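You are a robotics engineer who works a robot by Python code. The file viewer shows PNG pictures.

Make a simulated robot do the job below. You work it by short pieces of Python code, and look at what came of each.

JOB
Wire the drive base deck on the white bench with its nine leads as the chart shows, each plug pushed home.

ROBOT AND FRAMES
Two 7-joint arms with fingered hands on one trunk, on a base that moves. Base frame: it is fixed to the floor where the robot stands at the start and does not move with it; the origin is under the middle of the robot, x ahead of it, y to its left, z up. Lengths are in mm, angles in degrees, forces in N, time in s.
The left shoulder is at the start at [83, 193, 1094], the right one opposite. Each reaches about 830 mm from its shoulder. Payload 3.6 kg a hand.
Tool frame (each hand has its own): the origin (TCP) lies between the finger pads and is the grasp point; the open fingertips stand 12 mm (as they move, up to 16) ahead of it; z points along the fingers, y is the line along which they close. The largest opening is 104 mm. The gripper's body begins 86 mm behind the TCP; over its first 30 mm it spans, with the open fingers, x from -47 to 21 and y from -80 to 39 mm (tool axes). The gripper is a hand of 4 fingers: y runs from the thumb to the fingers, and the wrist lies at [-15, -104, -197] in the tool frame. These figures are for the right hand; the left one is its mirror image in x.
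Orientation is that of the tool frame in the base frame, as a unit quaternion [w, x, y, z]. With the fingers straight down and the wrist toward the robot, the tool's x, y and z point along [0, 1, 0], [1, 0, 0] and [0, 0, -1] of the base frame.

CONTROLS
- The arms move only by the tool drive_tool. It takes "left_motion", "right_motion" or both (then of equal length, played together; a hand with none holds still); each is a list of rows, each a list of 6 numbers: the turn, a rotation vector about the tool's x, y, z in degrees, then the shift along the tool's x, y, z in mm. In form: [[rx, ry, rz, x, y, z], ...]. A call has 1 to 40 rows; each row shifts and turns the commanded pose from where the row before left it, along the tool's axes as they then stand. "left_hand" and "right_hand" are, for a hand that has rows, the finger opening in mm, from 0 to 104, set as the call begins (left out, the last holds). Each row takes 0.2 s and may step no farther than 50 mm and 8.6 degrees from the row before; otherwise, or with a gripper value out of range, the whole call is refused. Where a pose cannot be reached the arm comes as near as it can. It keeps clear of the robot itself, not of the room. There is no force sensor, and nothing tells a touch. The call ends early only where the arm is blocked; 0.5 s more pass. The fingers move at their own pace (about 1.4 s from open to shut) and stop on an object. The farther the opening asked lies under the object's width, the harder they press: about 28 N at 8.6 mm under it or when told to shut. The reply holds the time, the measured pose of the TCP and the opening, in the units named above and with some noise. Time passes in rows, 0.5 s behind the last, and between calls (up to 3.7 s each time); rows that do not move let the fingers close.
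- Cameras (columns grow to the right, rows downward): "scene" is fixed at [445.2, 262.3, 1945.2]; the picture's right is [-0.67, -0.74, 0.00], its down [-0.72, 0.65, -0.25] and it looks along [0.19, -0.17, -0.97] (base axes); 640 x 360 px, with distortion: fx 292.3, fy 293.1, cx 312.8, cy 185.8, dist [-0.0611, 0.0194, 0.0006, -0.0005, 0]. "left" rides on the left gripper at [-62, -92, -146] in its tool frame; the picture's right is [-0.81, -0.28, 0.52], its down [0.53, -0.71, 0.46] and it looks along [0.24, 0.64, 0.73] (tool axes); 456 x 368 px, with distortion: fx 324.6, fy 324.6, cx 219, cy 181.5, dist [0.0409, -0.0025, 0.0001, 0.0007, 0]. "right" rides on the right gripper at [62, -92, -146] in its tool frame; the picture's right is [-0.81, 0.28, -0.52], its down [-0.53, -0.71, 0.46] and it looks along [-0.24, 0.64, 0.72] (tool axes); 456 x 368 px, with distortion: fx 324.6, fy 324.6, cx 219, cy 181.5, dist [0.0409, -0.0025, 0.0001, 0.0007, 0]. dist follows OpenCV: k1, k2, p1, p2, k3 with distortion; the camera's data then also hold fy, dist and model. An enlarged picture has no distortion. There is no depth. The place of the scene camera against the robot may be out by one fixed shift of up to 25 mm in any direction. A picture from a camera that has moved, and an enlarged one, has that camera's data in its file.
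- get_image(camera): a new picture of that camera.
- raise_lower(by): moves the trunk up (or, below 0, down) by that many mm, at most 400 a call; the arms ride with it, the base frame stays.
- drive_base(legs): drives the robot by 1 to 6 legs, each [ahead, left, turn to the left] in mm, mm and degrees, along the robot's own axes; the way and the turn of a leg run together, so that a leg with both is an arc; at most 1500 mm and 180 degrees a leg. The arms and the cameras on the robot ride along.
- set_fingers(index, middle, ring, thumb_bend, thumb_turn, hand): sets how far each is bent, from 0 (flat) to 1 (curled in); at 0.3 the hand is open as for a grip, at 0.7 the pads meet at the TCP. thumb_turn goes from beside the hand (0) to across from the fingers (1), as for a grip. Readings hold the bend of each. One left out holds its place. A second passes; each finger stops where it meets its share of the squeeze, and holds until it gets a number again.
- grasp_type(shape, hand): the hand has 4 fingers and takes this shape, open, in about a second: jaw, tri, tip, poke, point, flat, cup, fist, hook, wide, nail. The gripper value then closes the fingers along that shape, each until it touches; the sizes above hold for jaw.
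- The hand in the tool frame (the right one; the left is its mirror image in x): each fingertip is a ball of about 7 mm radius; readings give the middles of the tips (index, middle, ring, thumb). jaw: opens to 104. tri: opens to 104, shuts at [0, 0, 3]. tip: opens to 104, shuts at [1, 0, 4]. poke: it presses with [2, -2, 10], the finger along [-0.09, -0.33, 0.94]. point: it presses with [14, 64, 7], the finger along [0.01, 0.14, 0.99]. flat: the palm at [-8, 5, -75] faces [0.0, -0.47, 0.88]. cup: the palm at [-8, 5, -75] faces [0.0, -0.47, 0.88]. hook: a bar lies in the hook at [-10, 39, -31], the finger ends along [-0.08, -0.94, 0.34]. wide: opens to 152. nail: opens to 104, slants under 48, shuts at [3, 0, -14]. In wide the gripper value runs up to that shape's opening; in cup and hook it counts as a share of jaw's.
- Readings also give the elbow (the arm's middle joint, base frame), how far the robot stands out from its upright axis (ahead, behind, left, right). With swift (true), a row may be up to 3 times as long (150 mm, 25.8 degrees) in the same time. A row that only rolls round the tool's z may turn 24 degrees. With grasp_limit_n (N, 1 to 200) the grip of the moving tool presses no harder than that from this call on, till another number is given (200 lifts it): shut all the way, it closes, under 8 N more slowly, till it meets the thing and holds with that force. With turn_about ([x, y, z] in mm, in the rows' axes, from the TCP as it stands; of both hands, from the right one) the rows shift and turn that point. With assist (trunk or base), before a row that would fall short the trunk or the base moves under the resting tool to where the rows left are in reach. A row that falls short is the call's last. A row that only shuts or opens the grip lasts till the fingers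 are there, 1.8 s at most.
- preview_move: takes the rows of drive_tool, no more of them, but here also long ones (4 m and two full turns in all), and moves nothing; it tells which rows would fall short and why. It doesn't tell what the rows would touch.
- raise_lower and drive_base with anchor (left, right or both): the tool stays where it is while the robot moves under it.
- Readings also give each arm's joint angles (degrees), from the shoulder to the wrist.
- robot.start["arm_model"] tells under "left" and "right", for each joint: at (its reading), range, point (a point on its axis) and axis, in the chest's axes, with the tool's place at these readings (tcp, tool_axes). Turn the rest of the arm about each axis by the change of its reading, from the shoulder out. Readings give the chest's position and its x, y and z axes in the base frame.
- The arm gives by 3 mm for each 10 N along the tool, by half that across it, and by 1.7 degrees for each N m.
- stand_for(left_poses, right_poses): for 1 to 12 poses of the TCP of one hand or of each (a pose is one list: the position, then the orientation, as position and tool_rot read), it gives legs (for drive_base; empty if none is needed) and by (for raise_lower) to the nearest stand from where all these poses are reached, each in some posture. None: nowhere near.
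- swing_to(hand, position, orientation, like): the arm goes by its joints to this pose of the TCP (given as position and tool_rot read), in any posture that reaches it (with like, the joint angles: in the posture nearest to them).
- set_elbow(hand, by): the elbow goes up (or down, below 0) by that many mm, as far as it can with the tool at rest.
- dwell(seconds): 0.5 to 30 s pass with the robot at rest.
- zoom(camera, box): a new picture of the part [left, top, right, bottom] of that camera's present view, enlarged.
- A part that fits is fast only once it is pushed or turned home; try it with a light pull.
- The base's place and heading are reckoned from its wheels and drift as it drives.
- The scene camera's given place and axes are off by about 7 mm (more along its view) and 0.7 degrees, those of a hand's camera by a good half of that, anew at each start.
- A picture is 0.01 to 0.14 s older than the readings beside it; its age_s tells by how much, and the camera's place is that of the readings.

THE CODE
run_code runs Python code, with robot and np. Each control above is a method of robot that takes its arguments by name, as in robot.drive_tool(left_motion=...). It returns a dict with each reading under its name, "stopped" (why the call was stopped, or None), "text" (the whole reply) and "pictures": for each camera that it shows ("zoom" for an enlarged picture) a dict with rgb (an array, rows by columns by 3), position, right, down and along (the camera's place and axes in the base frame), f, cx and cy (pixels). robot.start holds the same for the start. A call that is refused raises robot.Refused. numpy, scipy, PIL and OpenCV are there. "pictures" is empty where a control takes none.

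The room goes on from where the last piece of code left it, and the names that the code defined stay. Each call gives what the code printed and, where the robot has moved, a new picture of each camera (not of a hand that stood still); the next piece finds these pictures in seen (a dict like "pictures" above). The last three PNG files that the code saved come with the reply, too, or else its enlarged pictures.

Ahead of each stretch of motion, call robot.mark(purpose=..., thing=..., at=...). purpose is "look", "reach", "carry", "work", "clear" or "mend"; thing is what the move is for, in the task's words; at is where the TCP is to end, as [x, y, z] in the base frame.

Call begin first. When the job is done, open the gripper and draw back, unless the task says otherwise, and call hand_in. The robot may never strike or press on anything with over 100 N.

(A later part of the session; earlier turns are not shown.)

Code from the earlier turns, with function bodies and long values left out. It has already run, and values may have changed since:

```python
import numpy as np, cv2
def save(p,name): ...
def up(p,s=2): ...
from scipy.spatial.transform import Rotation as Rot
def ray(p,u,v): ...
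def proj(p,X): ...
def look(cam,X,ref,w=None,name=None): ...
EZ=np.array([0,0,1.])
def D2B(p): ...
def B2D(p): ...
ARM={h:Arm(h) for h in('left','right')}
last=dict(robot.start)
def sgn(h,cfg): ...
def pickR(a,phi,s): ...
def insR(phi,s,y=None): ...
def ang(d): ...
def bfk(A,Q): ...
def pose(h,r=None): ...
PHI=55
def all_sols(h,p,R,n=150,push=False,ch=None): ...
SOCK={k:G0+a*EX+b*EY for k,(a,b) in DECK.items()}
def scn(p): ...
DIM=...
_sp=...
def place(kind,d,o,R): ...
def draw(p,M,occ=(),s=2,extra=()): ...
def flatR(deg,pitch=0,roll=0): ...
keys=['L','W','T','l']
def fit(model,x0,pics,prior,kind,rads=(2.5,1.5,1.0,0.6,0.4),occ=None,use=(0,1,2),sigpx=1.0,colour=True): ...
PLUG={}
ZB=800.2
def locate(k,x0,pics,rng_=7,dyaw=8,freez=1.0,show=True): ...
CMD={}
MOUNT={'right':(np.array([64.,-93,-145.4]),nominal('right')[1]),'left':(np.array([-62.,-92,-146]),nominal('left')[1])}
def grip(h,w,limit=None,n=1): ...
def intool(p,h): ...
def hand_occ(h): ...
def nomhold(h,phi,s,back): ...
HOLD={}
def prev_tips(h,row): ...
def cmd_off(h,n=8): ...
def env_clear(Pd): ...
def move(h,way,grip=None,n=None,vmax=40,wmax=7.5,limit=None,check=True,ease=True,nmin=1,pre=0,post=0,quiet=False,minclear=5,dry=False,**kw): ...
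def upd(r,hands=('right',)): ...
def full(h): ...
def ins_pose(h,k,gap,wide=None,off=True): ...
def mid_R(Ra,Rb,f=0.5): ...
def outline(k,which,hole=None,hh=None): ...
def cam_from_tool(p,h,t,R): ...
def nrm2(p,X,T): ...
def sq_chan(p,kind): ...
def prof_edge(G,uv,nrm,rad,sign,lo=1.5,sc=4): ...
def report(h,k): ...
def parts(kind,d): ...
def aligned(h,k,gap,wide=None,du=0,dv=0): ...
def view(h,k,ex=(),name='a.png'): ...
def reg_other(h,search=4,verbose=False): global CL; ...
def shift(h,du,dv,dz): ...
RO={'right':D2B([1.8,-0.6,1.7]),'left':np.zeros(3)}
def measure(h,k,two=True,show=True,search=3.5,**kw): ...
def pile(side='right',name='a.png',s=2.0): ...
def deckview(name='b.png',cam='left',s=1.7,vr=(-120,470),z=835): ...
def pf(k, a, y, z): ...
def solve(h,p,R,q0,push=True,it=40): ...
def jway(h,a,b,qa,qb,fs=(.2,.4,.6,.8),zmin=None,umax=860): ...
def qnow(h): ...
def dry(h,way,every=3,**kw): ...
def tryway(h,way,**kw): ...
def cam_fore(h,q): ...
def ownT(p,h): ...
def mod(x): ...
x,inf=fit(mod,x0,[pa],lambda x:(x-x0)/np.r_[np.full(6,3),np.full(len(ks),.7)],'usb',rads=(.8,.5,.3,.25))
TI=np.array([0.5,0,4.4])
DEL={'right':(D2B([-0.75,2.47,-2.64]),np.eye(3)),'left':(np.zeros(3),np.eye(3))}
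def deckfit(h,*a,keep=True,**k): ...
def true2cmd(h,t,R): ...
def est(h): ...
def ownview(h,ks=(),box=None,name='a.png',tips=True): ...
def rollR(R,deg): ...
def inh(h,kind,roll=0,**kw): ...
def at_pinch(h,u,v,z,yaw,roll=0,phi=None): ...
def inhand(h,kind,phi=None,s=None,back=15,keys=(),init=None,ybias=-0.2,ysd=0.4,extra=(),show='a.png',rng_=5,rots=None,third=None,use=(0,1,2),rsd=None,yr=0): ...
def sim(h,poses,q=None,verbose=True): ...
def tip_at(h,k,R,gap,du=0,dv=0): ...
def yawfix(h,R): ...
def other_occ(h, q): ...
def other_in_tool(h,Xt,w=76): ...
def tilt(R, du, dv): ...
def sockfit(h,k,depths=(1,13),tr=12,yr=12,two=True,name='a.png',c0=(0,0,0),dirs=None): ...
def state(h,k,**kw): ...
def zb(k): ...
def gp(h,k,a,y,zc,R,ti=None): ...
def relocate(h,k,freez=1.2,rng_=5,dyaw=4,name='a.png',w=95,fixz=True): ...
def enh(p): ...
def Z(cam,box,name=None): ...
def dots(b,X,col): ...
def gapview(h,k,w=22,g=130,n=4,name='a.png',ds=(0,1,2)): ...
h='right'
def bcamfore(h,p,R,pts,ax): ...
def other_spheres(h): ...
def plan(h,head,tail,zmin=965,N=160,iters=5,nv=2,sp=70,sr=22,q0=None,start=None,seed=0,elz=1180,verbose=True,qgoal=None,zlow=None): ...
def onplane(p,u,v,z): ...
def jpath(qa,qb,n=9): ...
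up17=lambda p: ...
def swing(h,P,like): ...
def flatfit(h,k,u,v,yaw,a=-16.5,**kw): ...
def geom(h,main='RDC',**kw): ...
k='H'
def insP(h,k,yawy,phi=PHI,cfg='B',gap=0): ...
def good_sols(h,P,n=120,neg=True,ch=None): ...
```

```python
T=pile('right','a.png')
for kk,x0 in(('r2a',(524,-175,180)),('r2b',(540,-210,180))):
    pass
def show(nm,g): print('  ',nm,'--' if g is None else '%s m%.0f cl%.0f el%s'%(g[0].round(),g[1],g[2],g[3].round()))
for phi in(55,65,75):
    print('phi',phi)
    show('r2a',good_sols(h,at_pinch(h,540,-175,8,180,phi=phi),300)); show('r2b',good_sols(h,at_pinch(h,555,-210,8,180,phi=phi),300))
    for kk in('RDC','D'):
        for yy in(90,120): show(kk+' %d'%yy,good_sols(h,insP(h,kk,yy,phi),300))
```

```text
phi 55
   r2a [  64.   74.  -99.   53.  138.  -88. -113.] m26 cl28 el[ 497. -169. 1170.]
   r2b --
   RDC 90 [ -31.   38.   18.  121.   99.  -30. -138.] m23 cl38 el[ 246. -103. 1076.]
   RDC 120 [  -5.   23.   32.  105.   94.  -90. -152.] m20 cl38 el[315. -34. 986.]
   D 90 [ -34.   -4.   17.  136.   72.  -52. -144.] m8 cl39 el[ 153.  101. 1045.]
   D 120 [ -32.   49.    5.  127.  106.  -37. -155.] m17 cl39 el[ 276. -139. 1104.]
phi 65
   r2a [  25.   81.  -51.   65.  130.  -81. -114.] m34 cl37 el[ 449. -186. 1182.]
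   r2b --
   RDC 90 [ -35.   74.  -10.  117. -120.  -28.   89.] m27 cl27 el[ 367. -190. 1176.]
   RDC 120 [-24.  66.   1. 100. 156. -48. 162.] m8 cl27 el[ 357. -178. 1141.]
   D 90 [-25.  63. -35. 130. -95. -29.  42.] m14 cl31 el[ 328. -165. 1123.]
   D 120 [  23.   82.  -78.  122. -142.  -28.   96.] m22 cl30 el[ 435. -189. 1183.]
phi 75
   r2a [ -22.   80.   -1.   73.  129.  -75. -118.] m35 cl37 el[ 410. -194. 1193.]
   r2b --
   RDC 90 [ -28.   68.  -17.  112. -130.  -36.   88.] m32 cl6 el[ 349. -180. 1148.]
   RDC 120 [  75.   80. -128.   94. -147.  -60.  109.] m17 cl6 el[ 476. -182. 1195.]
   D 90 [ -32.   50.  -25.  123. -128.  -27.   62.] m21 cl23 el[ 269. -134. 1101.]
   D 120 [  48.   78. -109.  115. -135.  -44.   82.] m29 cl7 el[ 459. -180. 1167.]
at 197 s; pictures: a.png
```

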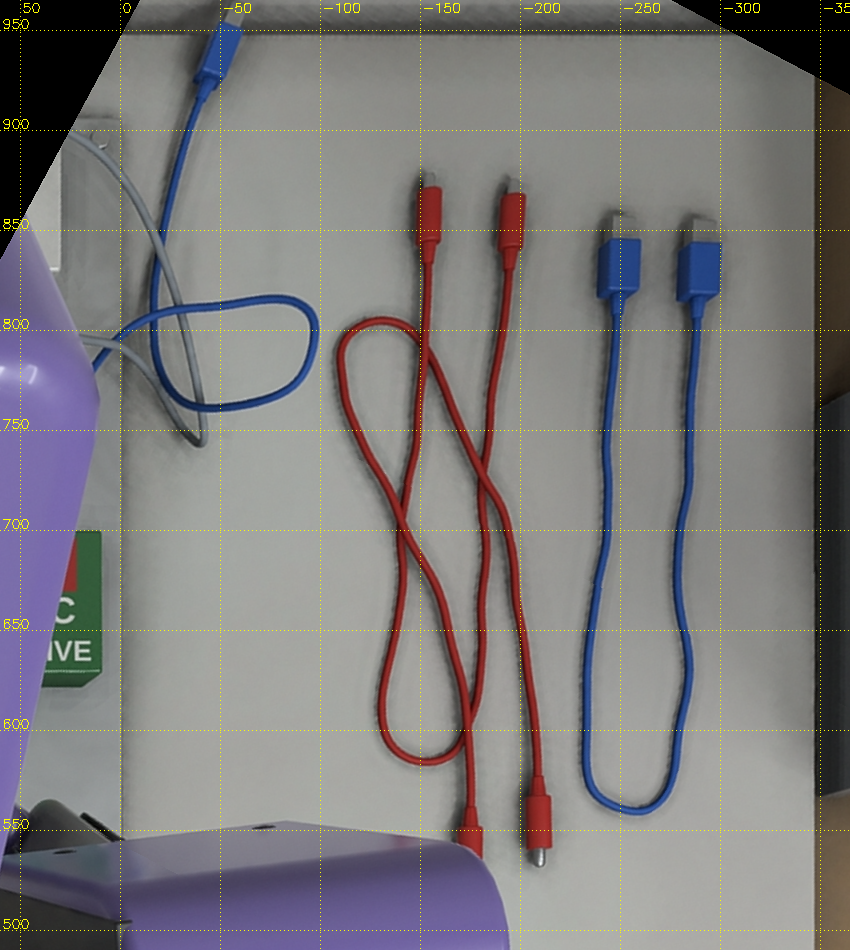

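```python
pics=[scn(look('scene',D2B([535,-180,806]),scn(full('scene')),w=106))]
ims=locate('r2a',(526,-175,180),pics,rng_=5,dyaw=6)+locate('r2b',(541,-210,180),pics,rng_=5,dyaw=6)
save(np.hstack(ims),'a.png')
t0,R0=CMD[h]; DEL[h]=(D2B([1.5,1.5,0.5]),np.eye(3))
PH=62
Rk=rollR(pickR(ang(PLUG['r2a'][3]),PH,1),3)
Pk=gp(h,'r2a',-15,0,8,Rk); Ph=(Pk[0]+EZ*28,Rk)
head=[(t0-R0[:,2]*45,R0),(t0-R0[:,2]*50+EZ*50,R0)]
way=plan(h,head,[(Pk[0]+EZ*70,Rk),Ph],zmin=985,elz=1220)
dry(h,way+[Pk])
```

```text
r2a [ 524.66 -172.68  806.06  179.25] score 0.32 0.31
r2b [ 540.72 -207.72  806.03  181.65] score 0.66 0.71
cost 45.6 pen(err,marg,sing,clear,cam,elbow,low) [0.  0.3 0.  0.  2.9 2.6 0. ] end [  16.   85.  -41.   71.  128.  -82. -106.] vias [[881.0, 1.0, 1014.0], [701.0, 35.0, 985.0]]
right rows 33 max err 0.0 min clear 26 (sphere 10) min margin 14 end [  25.   80.  -49.   66.  126.  -82. -107.] elbow [ 449. -185. 1179.]
[769. 181. 864.] [  31.    9.  -46.  100.  -53. -100.   17.] 0.0 26 [471.  97. 951.]
[770. 196. 950.] [ 28.   2. -40. 113. -61. -97.  -6.] 0.0 85 [455. 132. 947.]
[817. 115. 990.] [ 25.  20. -28. 128. -37. -82. -25.] 0.0 94 [454.  29. 959.]
[ 869.   21. 1011.] [ 21.  47. -12. 126.  -1. -58. -34.] 0.0 65 [ 447. -106. 1037.]
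[ 877.    3. 1014.] [ 24.  65. -13. 122.  27. -50. -40.] 0.0 60 [ 461. -161. 1119.]
[ 843.   17. 1010.] [ 39.  67. -19. 120.  54. -67. -43.] 0.0 74 [ 490. -161. 1140.]
[ 787.   33. 1002.] [ 46.  67. -22. 117.  74. -81. -40.] 0.0 105 [ 505. -157. 1147.]
[724.  39. 990.] [ 48.  69. -25. 111.  92. -88. -37.] 0.0 121 [ 504. -161. 1157.]
[649. -12. 969.] [ 30.  87. -25. 109. 114. -77. -54.] 0.0 158 [ 455. -192. 1232.]
[ 583. -105.  939.] [ 24. 103. -43. 100. 135. -69. -88.] 0.0 117 [ 441. -191. 1307.]
[ 541. -174.  868.] [  23.   90.  -50.   76.  133.  -81. -106.] 0.0 46 [ 444. -194. 1235.]
every row is in reach
at 197 s; pictures: scene, a.png
```

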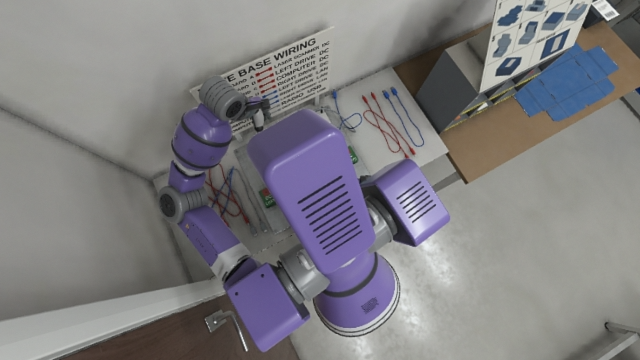

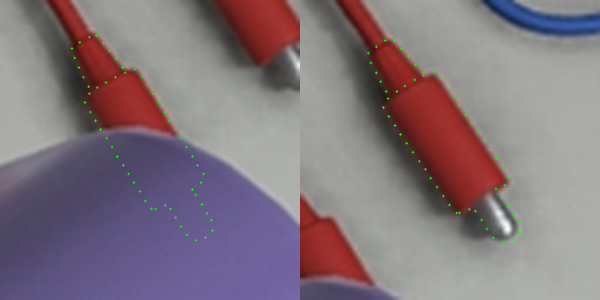

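```python
way=plan(h,head,[(Pk[0]+EZ*70,Rk),Ph],zmin=975,elz=1340,sp=40,sr=15,seed=1)
dry(h,way+[Pk])
```

```text
cost 41.6 pen(err,marg,sing,clear,cam,elbow,low) [0.  0.7 0.  0.  3.2 0.  0. ] end [   7.   83.  -29.   71.  126.  -84. -105.] vias [[868.0, 1.0, 975.0], [705.0, 65.0, 975.0]]
right rows 29 max err 0.0 min clear 26 (sphere 10) min margin 14 end [  21.   79.  -45.   66.  125.  -83. -107.] elbow [ 447. -185. 1176.]
[768. 181. 865.] [  31.    9.  -46.  100.  -53. -100.   17.] 0.0 26 [471.  97. 951.]
[770. 195. 943.] [ 27.   1. -37. 115. -56. -97.  -4.] 0.0 87 [451. 134. 947.]
[813. 111. 965.] [ 25.  15. -11. 130. -12. -86. -18.] 0.0 90 [453.  46. 954.]
[860.  17. 974.] [ 26.  33.  12. 115.  42. -73. -34.] 0.0 46 [466. -53. 999.]
[854.  10. 975.] [ 34.  42.   8. 101.  64. -81. -41.] 0.0 35 [ 500.  -89. 1041.]
[779.  51. 975.] [ 41.  50.  -6. 105.  75. -94. -27.] 0.0 84 [ 516. -111. 1076.]
[693.  59. 974.] [ 44.  61. -21. 108.  93. -98. -21.] 0.0 108 [ 511. -142. 1119.]
[619. -32. 956.] [  8. 100. -17. 108. 126. -66. -59.] 0.0 146 [ 460. -189. 1291.]
[ 562. -131.  923.] [ 19. 103. -45.  94. 138. -71. -92.] 0.0 96 [ 445. -191. 1301.]
[ 541. -174.  833.] [  20.   84.  -45.   70.  128.  -82. -106.] 0.0 46 [ 445. -190. 1199.]
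every row is in reach
at 197 s; pictures: scene
```

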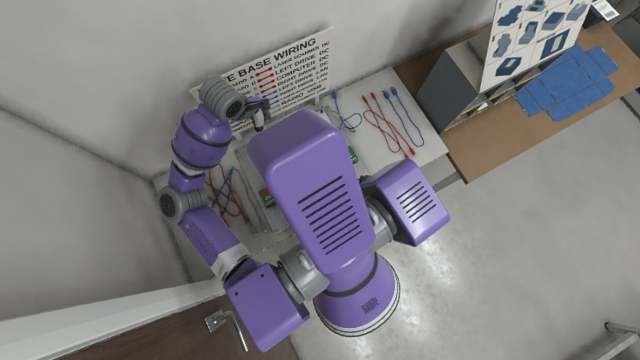

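```python
for vs in ([(790,60,975,0.35),(690,-70,965,0.7)],[(820,50,975,0.35),(720,-70,965,0.7)],[(800,60,975,0.5),(700,-60,965,0.85)],[(760,70,975,0.3),(660,-50,960,0.65)]):
    way=head+[(D2B(v[:3]),mid_R(R0,Rk,v[3])) for v in vs]+[(Pk[0]+EZ*70,Rk),Ph]
    dry(h,way+[Pk],every=3)
```

```text
right rows 22 max err 0.0 min clear 26 (sphere 10) min margin 5 end [   4.   71.  -13.   66.  110.  -92. -102.] elbow [ 422. -178. 1143.]
  camera near forearm in rows [6, 7, 8, 9, 12, 13, 14, 15, 16, 17, 18, 19, 20, 21]
[769. 180. 864.] [  30.    9.  -46.  100.  -53. -100.   17.] 0.0 26 [471.  96. 951.]
[767. 195. 946.] [ 28.  -1. -36. 114. -57. -99.  -7.] 0.0 85 [456. 144. 949.]
[784. 106. 971.] [  30.    3.   -9.  129.  -22. -102.  -35.] 0.0 77 [474. 111. 952.]
[781.  27. 974.] [  33.   29.    6.  124.   29. -108.  -32.] 0.0 98 [498. -30. 997.]
[716. -46. 968.] [ 15.  55.  19. 115.  72. -97. -39.] 0.0 152 [ 433. -144. 1080.]
[ 632. -114.  950.] [-10.  63.  35. 102.  95. -98. -62.] 0.0 126 [ 381. -175. 1131.]
[ 547. -171.  899.] [-27.  69.  32.  84. 107. -99. -89.] 0.0 52 [ 372. -188. 1169.]
[ 541. -174.  811.] [   4.   71.  -13.   66.  110.  -92. -102.] 0.0 35 [ 422. -178. 1143.]
every row is in reach
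right rows 23 max err 0.0 min clear 26 (sphere 10) min margin 6 end [   4.   71.  -13.   66.  110.  -92. -102.] elbow [ 422. -178. 1143.]
  camera near forearm in rows [6, 7, 8, 9, 10, 11, 12, 13, 14, 15, 16, 17, 18, 19, 20, 21, 22]
[769. 180. 864.] [  30.    9.  -46.  100.  -53. -100.   17.] 0.0 26 [471.  96. 951.]
[769. 195. 945.] [ 28.  -1. -36. 113. -57. -99.  -7.] 0.0 85 [458. 144. 949.]
[803. 103. 971.] [  32.    4.   -9.  126.  -21. -101.  -34.] 0.0 75 [487. 106. 956.]
[816.  24. 974.] [  39.   19.    9.  117.   17. -109.  -44.] 0.0 63 [527.  23. 987.]
[754. -43. 969.] [ 27.  52.  11. 109.  66. -99. -40.] 0.0 115 [ 470. -127. 1069.]
[ 669. -104.  955.] [  2.  65.  25.  99.  93. -97. -59.] 0.0 134 [ 411. -174. 1129.]
[ 574. -157.  920.] [ -23.   67.   37.   90.  103. -100.  -80.] 0.0 71 [ 367. -185. 1158.]
[ 541. -174.  832.] [  -3.   75.   -7.   70.  113.  -91. -101.] 0.0 46 [ 418. -185. 1162.]
every row is in reach
right rows 24 max err 1.9 min clear 26 (sphere 10) min margin 1 end [   5.   72.  -15.   66.  111.  -91. -103.] elbow [ 424. -179. 1146.]
  camera near forearm in rows [6, 7, 8, 9, 13, 14, 15, 16, 17, 18, 19, 20, 21, 22, 23]
[768. 181. 865.] [  31.    9.  -46.  100.  -53. -100.   17.] 0.0 26 [471.  97. 951.]
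[767. 198. 944.] [ 28.  -1. -36. 114. -57. -99.  -7.] 0.0 86 [455. 146. 949.]
[780. 145. 966.] [  30.   -1.  -14.  128.  -27. -103.  -33.] 0.0 79 [472. 135. 952.]
[797.  74. 975.] [  39.   13.    6.  121.   13. -114.  -43.] 1.9 81 [526.  58. 977.]
[777.  12. 973.] [ 39.  52.  -4. 107.  69. -98. -33.] 0.0 90 [ 510. -118. 1080.]
[702. -58. 965.] [ 27.  69.  -3.  94.  99. -97. -56.] 0.0 153 [ 467. -169. 1143.]
[ 610. -128.  940.] [-15.  74.  27.  90. 110. -97. -75.] 0.0 100 [ 404. -191. 1179.]
[ 541. -174.  869.] [-19.  77.  11.  76. 115. -93. -98.] 0.0 46 [ 407. -192. 1185.]
every row is in reach
right rows 21 max err 0.0 min clear 26 (sphere 10) min margin 2 end [   4.   72.  -13.   66.  110.  -91. -103.] elbow [ 423. -178. 1144.]
  camera near forearm in rows [6, 7, 8, 12, 13, 14, 15, 16, 17, 18, 19, 20]
[768. 181. 864.] [  31.    9.  -46.  100.  -53. -100.   17.] 0.0 26 [471.  97. 951.]
[766. 192. 948.] [  28.   -1.  -35.  115.  -56. -100.   -8.] 0.0 86 [455. 143. 948.]
[764.  90. 974.] [  27.    4.   -6.  134.  -20. -104.  -38.] 0.0 83 [458. 104. 948.]
[727.  18. 972.] [  21.   40.    9.  134.   39. -104.  -23.] 0.0 151 [ 447.  -84. 1017.]
[662. -48. 960.] [ -3.  54.  32. 123.  76. -95. -39.] 0.0 163 [ 379. -152. 1085.]
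[ 585. -129.  933.] [-23.  60.  44. 103.  96. -98. -68.] 0.0 112 [ 344. -174. 1135.]
[ 541. -174.  869.] [-18.  76.  11.  76. 114. -94. -97.] 0.0 46 [ 405. -191. 1181.]
every row is in reach
at 197 s; pictures: scene
```

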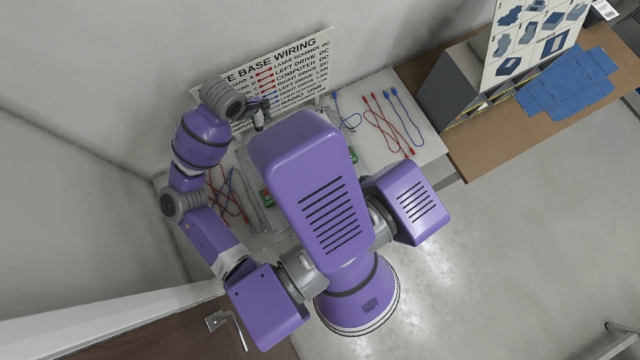

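```python
vs=[(795,60,978,0.3),(695,-70,968,0.62)]
way=head+[(D2B(v[:3]),mid_R(R0,Rk,v[3])) for v in vs]+[(Pk[0]+EZ*70,Rk),Ph]
robot.mark(purpose='reach',thing='red lead plug for RIGHT DC',at=Pk[0].tolist())
r=move(h,way,grip=25,post=1)
print(np.round(cam_fore(h,np.array(last['right_joint angles']))))
```

```text
right rows 21 max err 0.0 min clear 26 (sphere 10) min margin 6 end [  -5.   75.   -5.   71.  114.  -91. -100.] elbow [ 416. -187. 1167.]
  camera near forearm in rows [6, 7, 8, 9, 10, 11, 12, 13, 14, 15, 16, 17, 18, 19, 20]
t=201.8 stopped=None | right uvz=[ 540.83 -173.4   838.3 ] w=25.3 tips=[[-0.5, 19.5, 3.5], [0.0, -21.4, 3.4]] q=[-5, 70, 3, 71, 106, -96, -98] elbow=[ 407. -181. 1143.]
  read-cmd [ 0.17  0.82 -1.05] ang 0.28
[80. 51.]
at 202 s; pictures: scene, right
```

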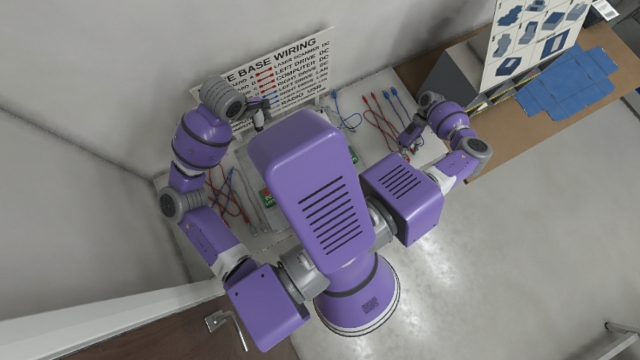

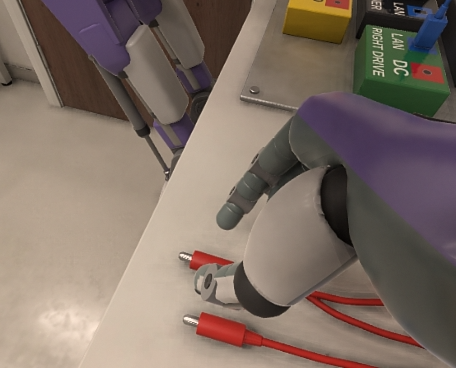

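```python
tt,Rt=est(h); ref=cam_from_tool(full(h),h,tt,Rt); x=PLUG['r2b']; u,v=proj(ref,D2B(x[:3])-ang(x[3])*12)
pb=cam_from_tool(Z(h,[u-50,v-40,u+50,v+40]),h,tt,Rt); pb['occ']=[V@Rt.T+tt for V in hand_occ(h)]
relocate(h,'r2b',freez=0.3,rng_=5,dyaw=4,fixz=False,name=None)
keys=('L','W','l','w','c','cd','rl','r1','r2'); x1=np.r_[PLUG['r2b'],[DIM['dc'][q] for q in keys]]
def modd(x):
    d=dict(DIM['dc']); d.update(zip(keys,x[4:])); d['T']=d['W']; d['t']=d['w']; return [place('dc',d,D2B(x[:3]),flatR(x[3]))]
x2,inf=fit(modd,x1,[pb],lambda x:(x-x1)/np.r_[3,3,0.2,3,np.full(len(keys),1.0)],'dc',rads=(1.2,.8,.5,.3,.25))
print(dict(zip(keys,x2[4:].round(2))),x2[:4],inf['inl'])
save(draw(pb,modd(x2)),'b.png')
```

```text
Traceback (most recent call last):
  File "code187", line 3, in <module>
    pb=cam_from_tool(Z(h,[u-50,v-40,u+50,v+40]),h,tt,Rt); pb['occ']=[V@Rt.T+tt for V in hand_occ(h)]
                     ~^^^^^^^^^^^^^^^^^^^^^^^^^
  File "code99", line 10, in Z
    p=_Z(cam,box,name)
  File "code3", line 3, in Z
    p=robot.zoom(camera=cam,box=[int(b) for b in box])['pictures']['zoom']
      ~~~~~~~~~~^^^^^^^^^^^^^^^^^^^^^^^^^^^^^^^^^^^^^^
Refused: 369 is not a number from 0 to 368
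at 202 s; pictures: none, as the robot has not moved
```

```python
_Zc=Z
def Z(cam,box,name=None):
    W_,H_=(640,360) if cam=='scene' else (456,368); b=np.array(box,float)
    b[[0,2]]+=max(0,-b[0])-max(0,b[2]-W_); b[[1,3]]+=max(0,-b[1])-max(0,b[3]-H_)
    return _Zc(cam,np.clip(b,0,[W_,H_,W_,H_]),name)
pb=cam_from_tool(Z(h,[u-50,v-40,u+50,v+40]),h,tt,Rt); pb['occ']=[V@Rt.T+tt for V in hand_occ(h)]
relocate(h,'r2b',freez=0.3,rng_=5,dyaw=4,fixz=False,name=None)
keys=('L','W','l','w','c','cd','rl','r1','r2'); x1=np.r_[PLUG['r2b'],[DIM['dc'][q] for q in keys]]
def modd(x):
    d=dict(DIM['dc']); d.update(zip(keys,x[4:])); d['T']=d['W']; d['t']=d['w']; return [place('dc',d,D2B(x[:3]),flatR(x[3]))]
x2,inf=fit(modd,x1,[pb],lambda x:(x-x1)/np.r_[3,3,0.2,3,np.full(len(keys),1.0)],'dc',rads=(1.2,.8,.5,.3,.25))
print(dict(zip(keys,x2[4:].round(2))),x2[:4],inf['inl'])
save(draw(pb,modd(x2)),'b.png')
```

```text
r2b [ 539.38 -207.61  806.17  180.93] dz -0.03 +- 0.23 score 0.75 0.75 tips(a,left,up) [ -2.71 -54.16  35.34  -1.12 -13.37  37.8 ]
{'L': np.float64(26.05), 'W': np.float64(11.94), 'l': np.float64(9.25), 'w': np.float64(5.48), 'c': np.float64(1.96), 'cd': np.float64(1.38), 'rl': np.float64(9.94), 'r1': np.float64(4.21), 'r2': np.float64(2.64)} [ 539.36 -207.63  806.2   180.96] 0.78
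at 202 s; pictures: b.png
```

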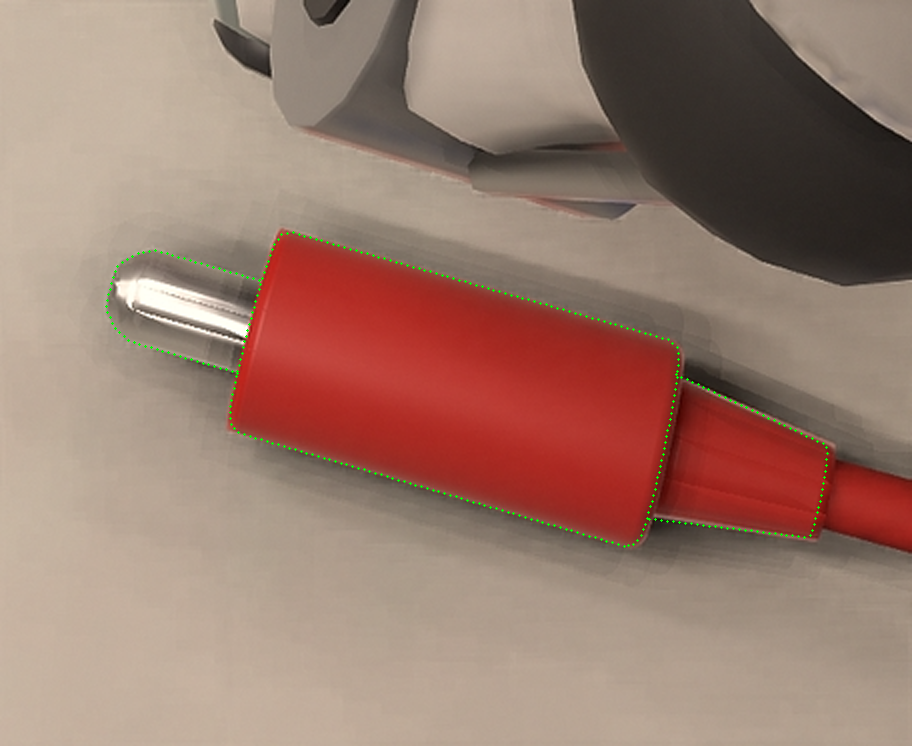

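```python
DIM['dc'].update(L=26.0,W=11.95,T=11.95,l=9.35,w=5.5,t=5.5,c=2.0,cd=1.35,rl=10,r1=4.2,r2=2.65)
relocate(h,'r2a',freez=0.3,rng_=4,dyaw=4,fixz=False,name='b.png')
Rk=rollR(pickR(ang(PLUG['r2a'][3]),PH,1),3)
Pk=gp(h,'r2a',-15,1.2,8.0,Rk)
r=move(h,[Pk],n=3,grip=21,post=1)
relocate(h,'r2a',freez=1.5,rng_=4,dyaw=4,fixz=False)
```

```text
r2a [ 523.82 -172.09  806.13  178.54] dz -0.04 +- 0.29 score 0.80 0.85 tips(a,left,up) [-16.92 -19.12  35.35 -17.03  21.71  37.81]
right rows 3 max err 0.0 min clear 35 (sphere 9) min margin 20 end [   2.   69.   -8.   67.  108.  -93. -101.] elbow [ 415. -178. 1136.]
  camera near forearm in rows [0, 1, 2]
t=203.1 stopped=None | right uvz=[ 541.16 -171.05  812.1 ] w=20.6 tips=[[0.0, 16.7, 3.1], [0.0, -18.6, 2.8]] q=[1, 66, -2, 67, 102, -96, -100] elbow=[ 409. -171. 1122.]
  read-cmd [1.3  1.6  0.82] ang 0.07
r2a [ 523.63 -173.49  805.13  178.36] dz -1.04 +- 0.50 score 0.82 0.82 tips(a,left,up) [-16.14 -19.38   9.02 -16.39  15.86  11.13]
at 203 s; pictures: scene, right, b.png, a.png
```

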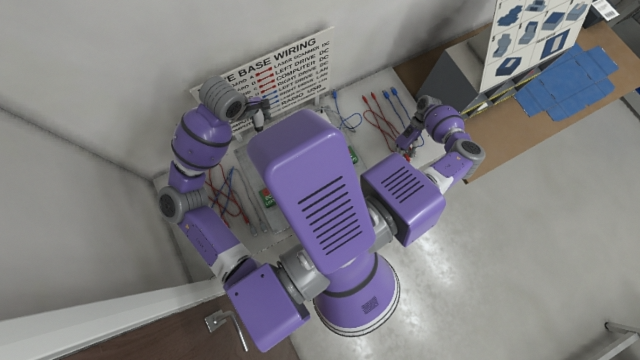

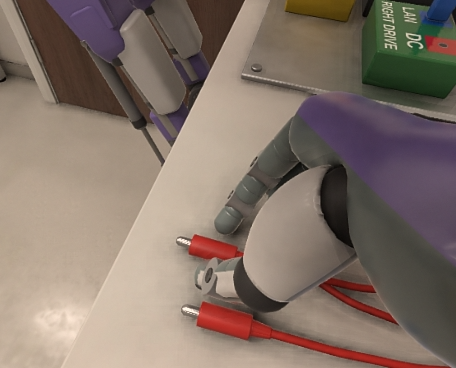

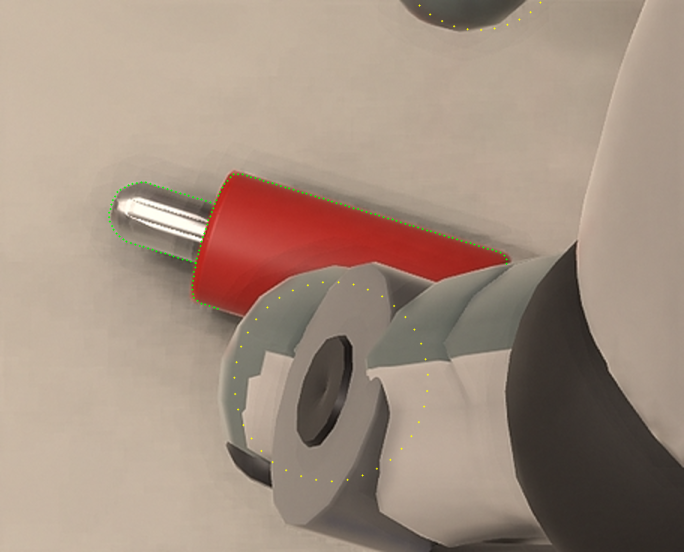

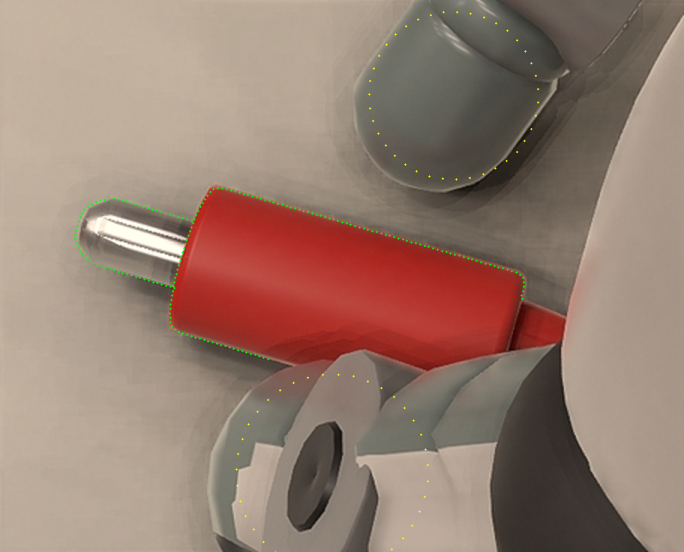

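```python
DEL[h]=(DEL[h][0]+EZ*1.0,DEL[h][1])
Rk=rollR(pickR(ang(PLUG['r2a'][3]),PH,1),1.5)
Pk=gp(h,'r2a',-15,0.0,6.6,Rk); print(B2D(Pk[0]-CMD[h][0]))
r=move(h,[Pk],n=1,post=0)
r=grip(h,2,limit=200,n=3)
inh(h,'dc',phi=PH,back=15.5)
```

```text
[-0.22 -2.75 -2.33]
right rows 1 max err 0.0 min clear 33 (sphere 9) min margin 18 end [   4.   66.   -6.   63.  104.  -97. -103.] elbow [ 415. -172. 1123.]
  camera near forearm in rows [0]
t=203.7 stopped=None | right uvz=[ 541.48 -173.13  811.7 ] w=19.9 tips=[[-0.4, 16.8, 4.1], [0.0, -18.6, 2.8]] q=[3, 65, -3, 64, 103, -98, -102] elbow=[ 415. -172. 1119.]
  read-cmd [1.85 2.27 2.75] ang 0.40
t=204.8 stopped=None | right uvz=[ 540.94 -171.82  812.8 ] w=1.8 tips=[[0.0, 11.6, 5.1], [0.6, -9.0, 2.6]] q=[3, 65, -3, 64, 103, -98, -102] elbow=[ 415. -172. 1119.]
inhand x [ 1.12 -0.32  3.82 -0.   -1.66  0.43] inl 0.9 tip [21.09  1.17 20.04] centre-mid [-0.33  3.78] back 16.7
  tips in plug axes [-16.3   10.62  -2.55 -17.16  -9.97  -5.02]
at 205 s; pictures: scene, right, a.png
```

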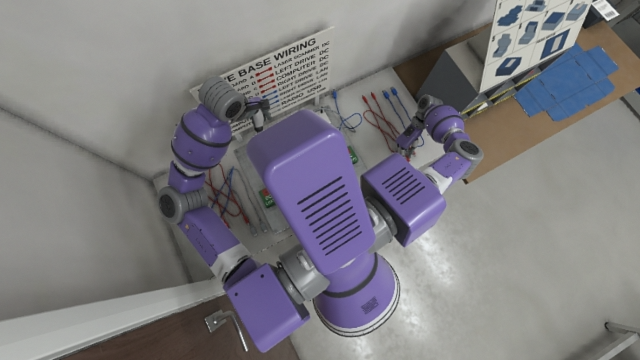

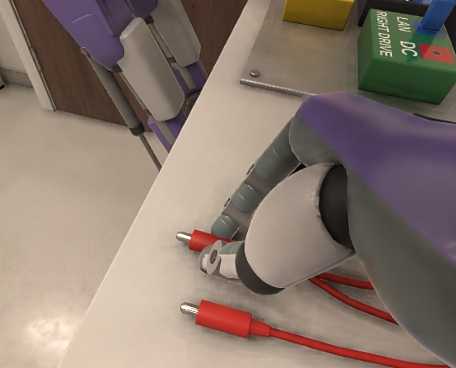

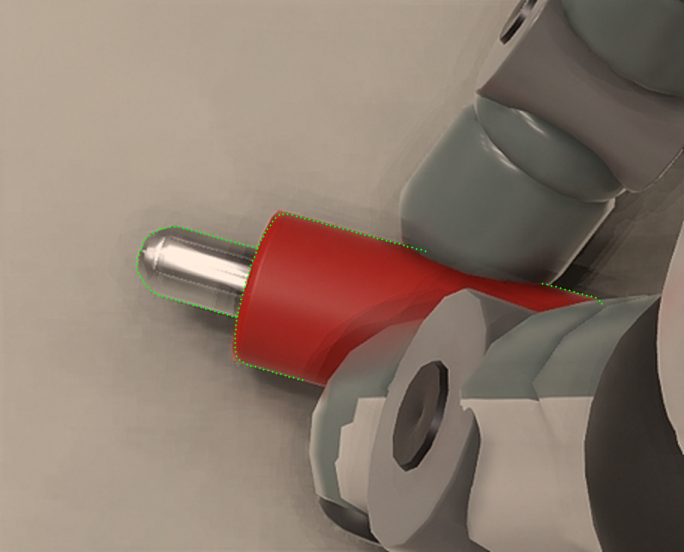

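```python
robot.mark(purpose='carry',thing='red lead plug to RIGHT DC',at=insP(h,'RDC',95,PH,gap=18)[0].tolist())
r=move(h,[shift(h,0,0,14)],n=2,post=1)
inh(h,'dc',phi=PH,back=15.5)
```

```text
right rows 2 max err 0.0 min clear 38 (sphere 6) min margin 18 end [   1.   70.   -6.   66.  108.  -95. -102.] elbow [ 415. -177. 1140.]
  camera near forearm in rows [0, 1]
t=206.0 stopped=None | right uvz=[ 540.51 -172.14  823.6 ] w=0.3 tips=[[2.5, 6.4, 4.2], [-1.3, -4.9, 1.1]] q=[0, 67, 0, 67, 104, -98, -101] elbow=[ 408. -172. 1128.]
  read-cmd [0.87 3.26 0.65] ang 0.31
inhand x [  0.67  -0.4    5.93  -0.     2.54 -10.33] inl 0.27 tip [20.48 -4.1  18.69] centre-mid [-0.31  5.95] back 16.0
  tips in plug axes [-14.63   6.26  -5.42 -17.29  -5.72  -6.49]
at 206 s; pictures: scene, right, a.png
```

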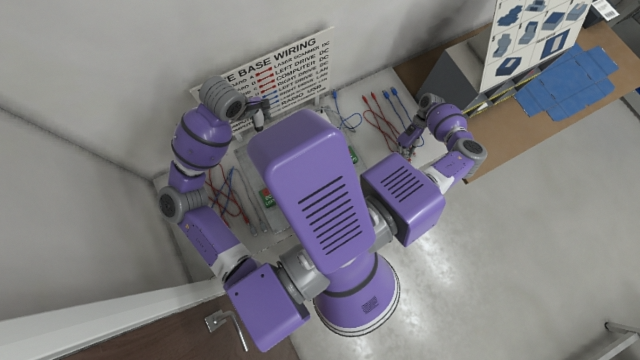

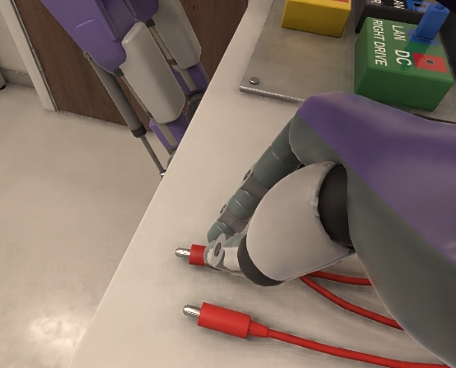

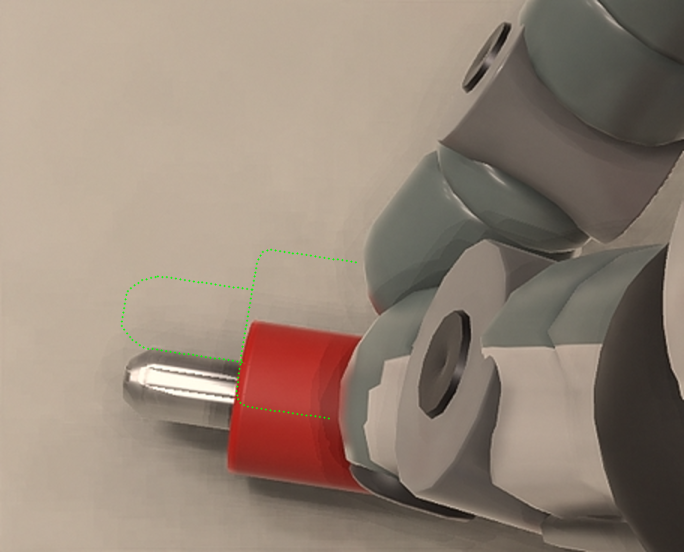

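```python
HOLD[h]=None
x=PLUG['r2a']; Rv=pickR(ang(180),88,1)
Pv=(D2B([x[0]+15,x[1],ZB+32])-DEL[h][0],Rv)
robot.mark(purpose='mend',thing='red lead plug for RIGHT DC',at=Pv[0].tolist())
r=move(h,[Pv],n=4)
r=robot.grasp_type(shape='nail',hand='right'); upd(r)
r=grip(h,22,n=1)
print(last['right_fingertips'],last['right_bend'])
PLUG['r2a'][3]=183
relocate(h,'r2a',freez=0.5,rng_=6,dyaw=8,fixz=False)
```

```text
right rows 4 max err 0.0 min clear 38 (sphere 6) min margin 23 end [ -36.   61.   35.   84.  110.  -81. -117.] elbow [ 321. -177. 1156.]
  camera near forearm in rows [0]
t=207.4 stopped=None | right uvz=[ 538.09 -174.41  831.1 ] w=0.3 tips=[[4.9, -13.0, -4.0], [-5.8, 9.7, -4.0]] q=[-34, 58, 36, 86, 106, -84, -115] elbow=[ 314. -172. 1142.]
  read-cmd [0.96 0.58 0.4 ] ang 0.32
t=208.3 stopped=None | right uvz=[ 537.73 -174.19  831.1 ] w=94.7 tips=[[0.2, 49.9, 4.8], [-0.5, -54.0, 2.8]] q=[-34, 58, 36, 86, 106, -84, -115] elbow=[ 314. -174. 1141.]
t=210.8 stopped=None | right uvz=[ 537.73 -174.19  831.1 ] w=19.9 tips=[[3.1, 16.0, -13.8], [1.1, -17.2, -15.0]] q=[-34, 58, 36, 86, 106, -84, -115] elbow=[ 314. -174. 1141.]
[[3.1, 16.0, -13.8], [-8.7, -4.4, -47.5], [-24.6, -7.6, -56.5], [1.1, -17.2, -15.0]] [0.72, 0.93, 0.96, 0.5, 1.0]
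r2a [ 523.48 -172.94  806.08  185.6 ] dz -0.10 +- 0.39 score 0.77 0.84 tips(a,left,up) [-13.98 -14.15  46.   -12.77  19.09  47.13]
at 211 s; pictures: scene, right, a.png
```

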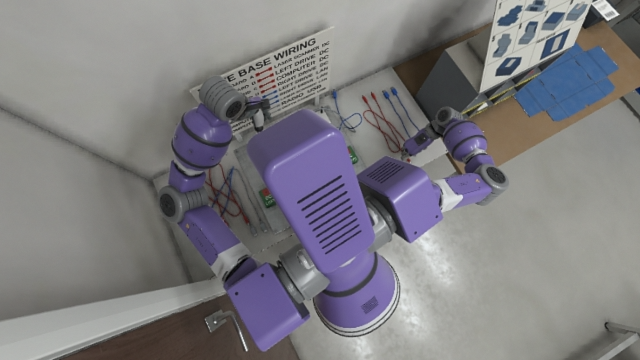

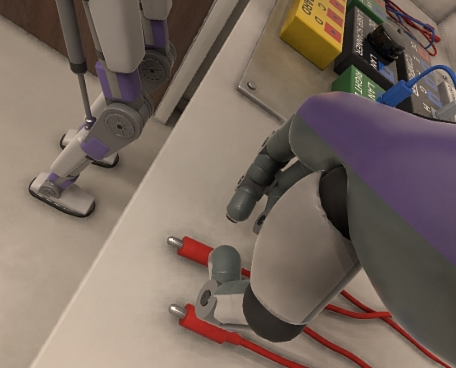

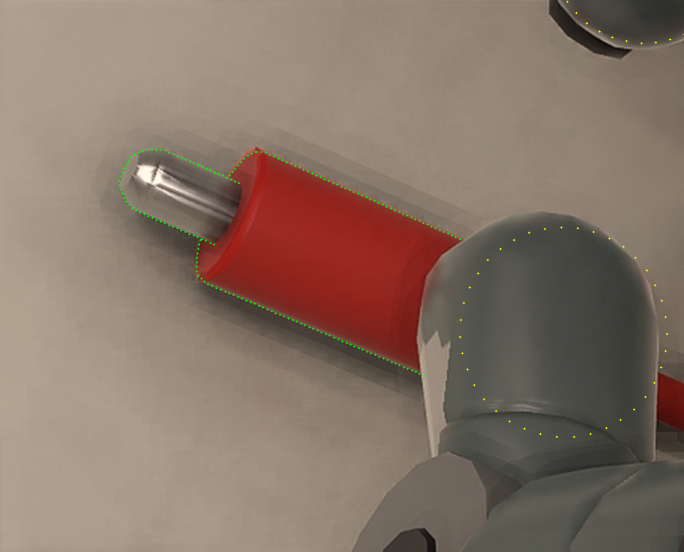

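```python
p=intool(Z(h,[160,180,300,330]),h); save(up(p,1.8),'a.png')
pf=intool(full(h),h)
def onx(p,u,v,x):
    o,d=ray(p,u,v); return (o+d*(x-o[0])/d[0]).round(1)
print('IP disc',onx(pf,207,298,9),onx(pf,207,298,7))
q=scn(look('scene',pose(h)[0]+EZ*20,scn(full('scene')),w=106)); save(up(q,1.5),'b.png')
```

```text
IP disc [  9.  -40.9 -21.5] [  7. -39. -17.]
at 211 s; pictures: a.png, b.png
```

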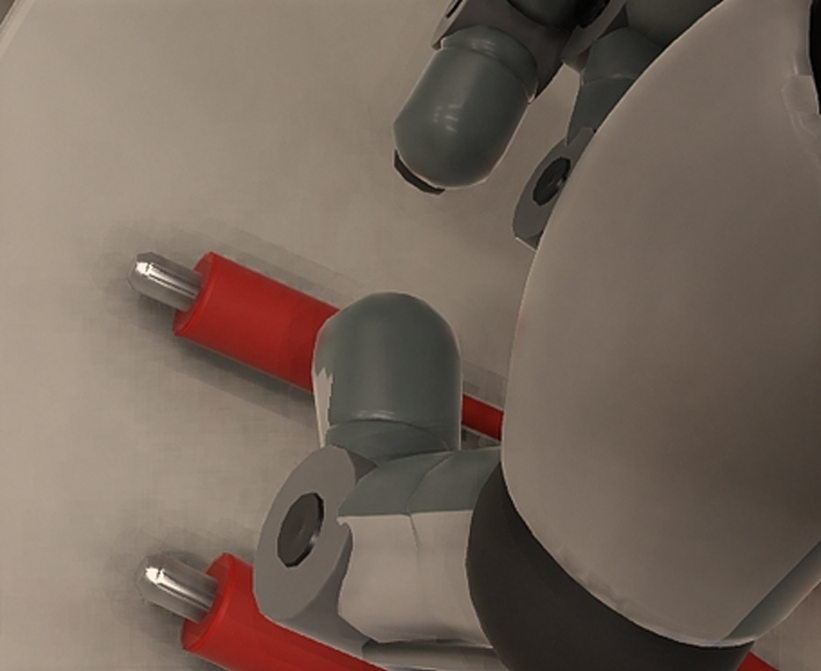

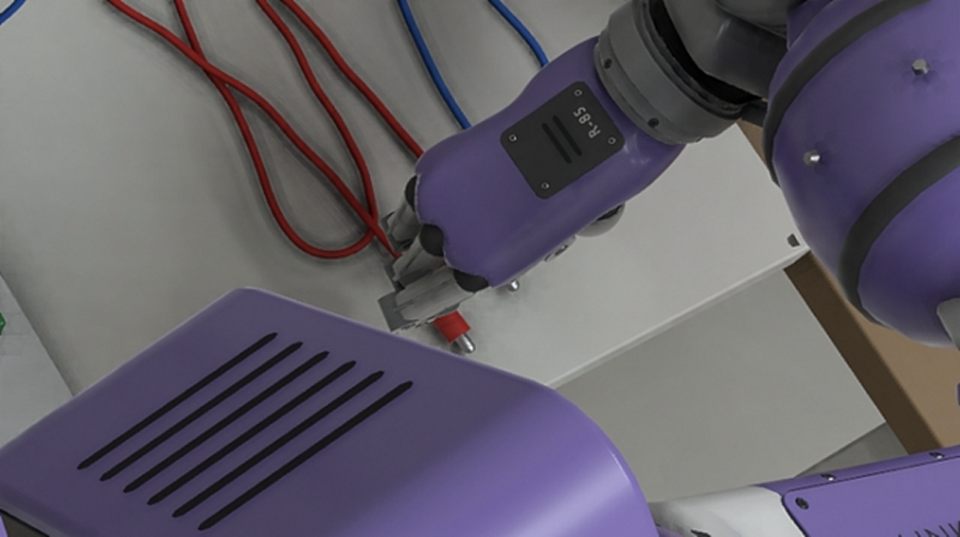

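```python
TN=np.array([2.1,-0.6,-14.4])
Rn=pickR(ang(158),89,1)
Pn=gp(h,'r2a',-13,0,9.0,Rn,ti=TN)
robot.mark(purpose='reach',thing='red lead plug for RIGHT DC',at=Pn[0].tolist())
r=move(h,[(Pn[0]+EZ*16,Rn),Pn],n=6,post=1)
relocate(h,'r2a',freez=2,rng_=4,dyaw=4,fixz=False)
```

```text
right rows 6 max err 0.0 min clear 32 (sphere 9) min margin 32 end [ -30.   48.   36.   84.  104.  -75. -104.] elbow [ 285. -147. 1109.]
t=212.3 stopped=None | right uvz=[ 538.19 -174.39  792.6 ] w=21.7 tips=[[1.6, 17.5, -14.3], [3.4, -18.9, -14.7]] q=[-32, 50, 35, 83, 106, -73, -105] elbow=[ 287. -150. 1117.]
  read-cmd [ 1.33 -1.08 -0.67] ang 0.19
r2a [ 522.83 -171.64  808.13  185.59] dz 1.95 +- 0.47 score 0.81 0.94 tips(a,left,up) [-22.35 -14.46   6.94  -3.9   16.97   7.37]
at 213 s; pictures: scene, right, a.png
```

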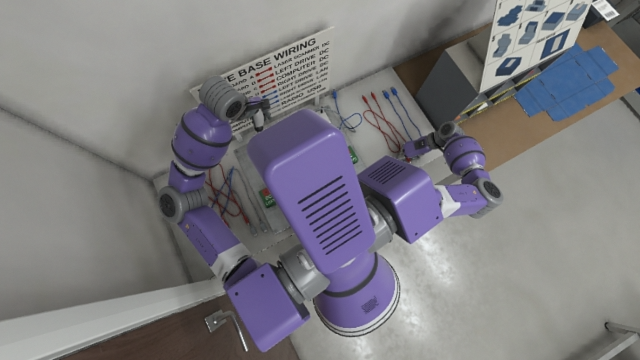

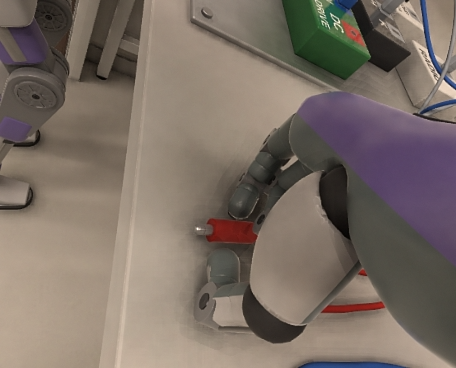

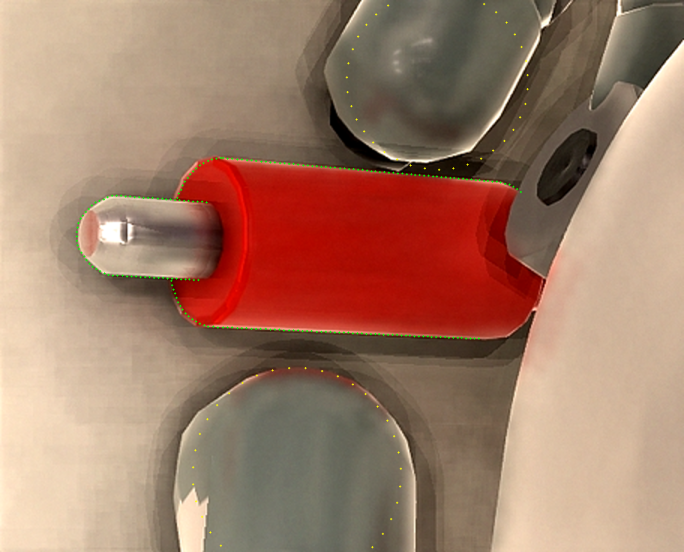

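```python
t0,R0=CMD[h]
r=move(h,[(t0+D2B([1.5,1.0,-1.5]),Rot.from_euler('z',5,degrees=True).as_matrix()@R0)],n=1,post=0)
r=grip(h,0,limit=6,n=1)
print(last['right_fingertips'])
ownview(h,name='b.png',box=[170,190,310,305])
```

```text
right rows 1 max err 0.0 min clear 31 (sphere 9) min margin 36 end [ -30.   52.   33.   82.  105.  -75. -108.] elbow [ 296. -155. 1116.]
t=213.3 stopped=None | right uvz=[ 537.96 -172.69  791.3 ] w=22.4 tips=[[3.4, 18.3, -13.8], [3.4, -18.9, -14.7]] q=[-30, 52, 33, 82, 106, -75, -108] elbow=[ 295. -155. 1117.]
  read-cmd [-0.4  -0.38 -0.47] ang 0.17
t=214.0 stopped=None | right uvz=[ 538.81 -172.78  792.8 ] w=13.6 tips=[[4.0, 12.0, -14.0], [3.6, -14.1, -15.2]] q=[-30, 52, 33, 82, 106, -75, -108] elbow=[ 295. -155. 1117.]
[[4.0, 12.0, -14.0], [-9.4, -3.8, -47.6], [-25.2, -7.1, -54.8], [3.6, -14.1, -15.2]]
at 215 s; pictures: scene, right, b.png
```

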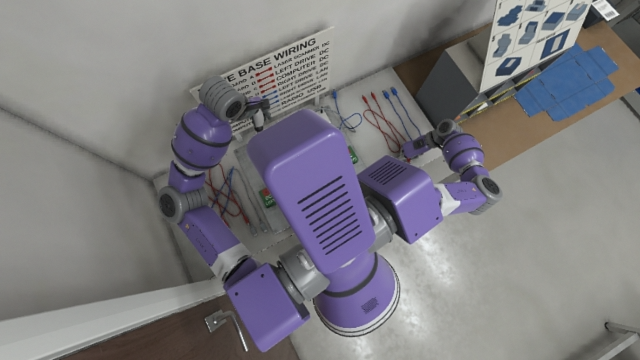

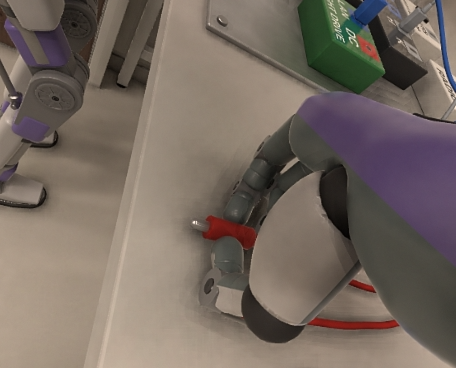

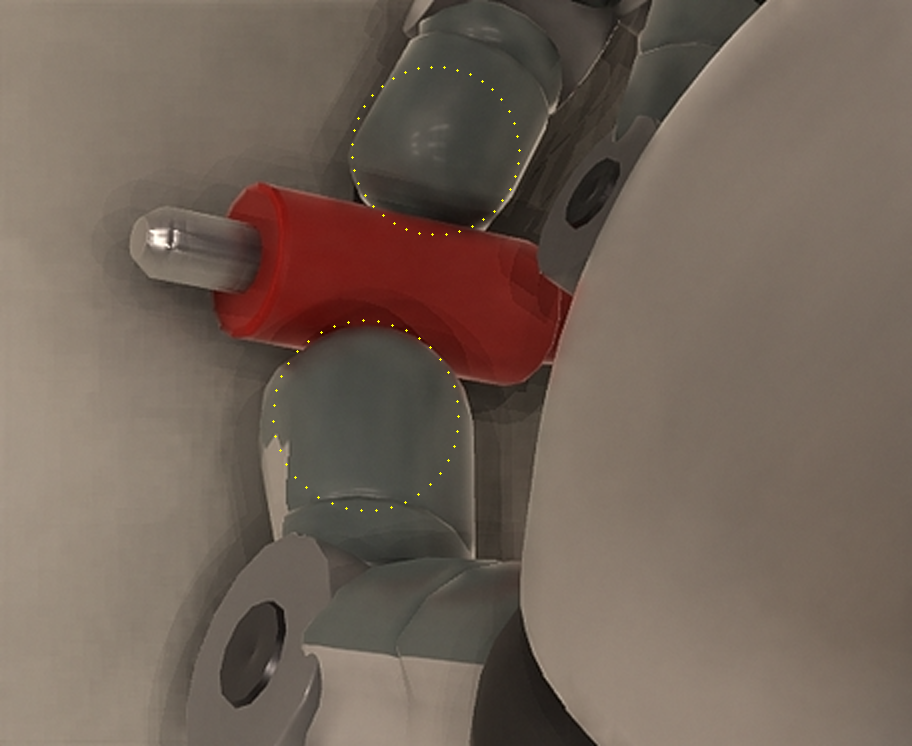

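```python
_hand_occ_tip=hand_occ
def hand_occ(h):
    if last[h+'_shape']!='nail': return _hand_occ_tip(h)
    o,Rm=MOUNT[h]; m=1 if h=='right' else -1; tp=np.array(last[h+'_fingertips']); sp=np.concatenate([_sp*[i,j,k] for i in(1,-1) for j in(1,-1) for k in(1,-1)])
    out=[]
    P=(np.array([(245,300),(249,250),(251,225),(275,196),(310,165),(456,120),(456,368),(250,345)],float)-[219,181.5])*[m,1]/324.6; P=np.c_[P,np.ones(len(P))]
    out.append(np.r_[P*100,P*102]@Rm.T+o)
    out.append(np.r_[tp[3]+8*sp,tp[3]+[0,-24,-6.5]+10.5*sp]); out.append(np.r_[tp[0]+7.6*sp,tp[0]+[0,14,-10]+7.6*sp])
    return out
inh(h,'dc',phi=89,back=13,rots=[(0,b,c) for b in(-6,-3,0,3,6) for c in(-24,-18,-12,-6,0)])
```

```text
inhand x [  0.65  -0.6    1.37   0.     0.3  -14.73] inl 0.93 tip [ 26.04  -7.34 -12.96] centre-mid [-0.41  1.37] back 13.8
  tips in plug axes [-16.9   13.09  -0.79 -10.66 -12.26  -1.95]
at 215 s; pictures: a.png
```

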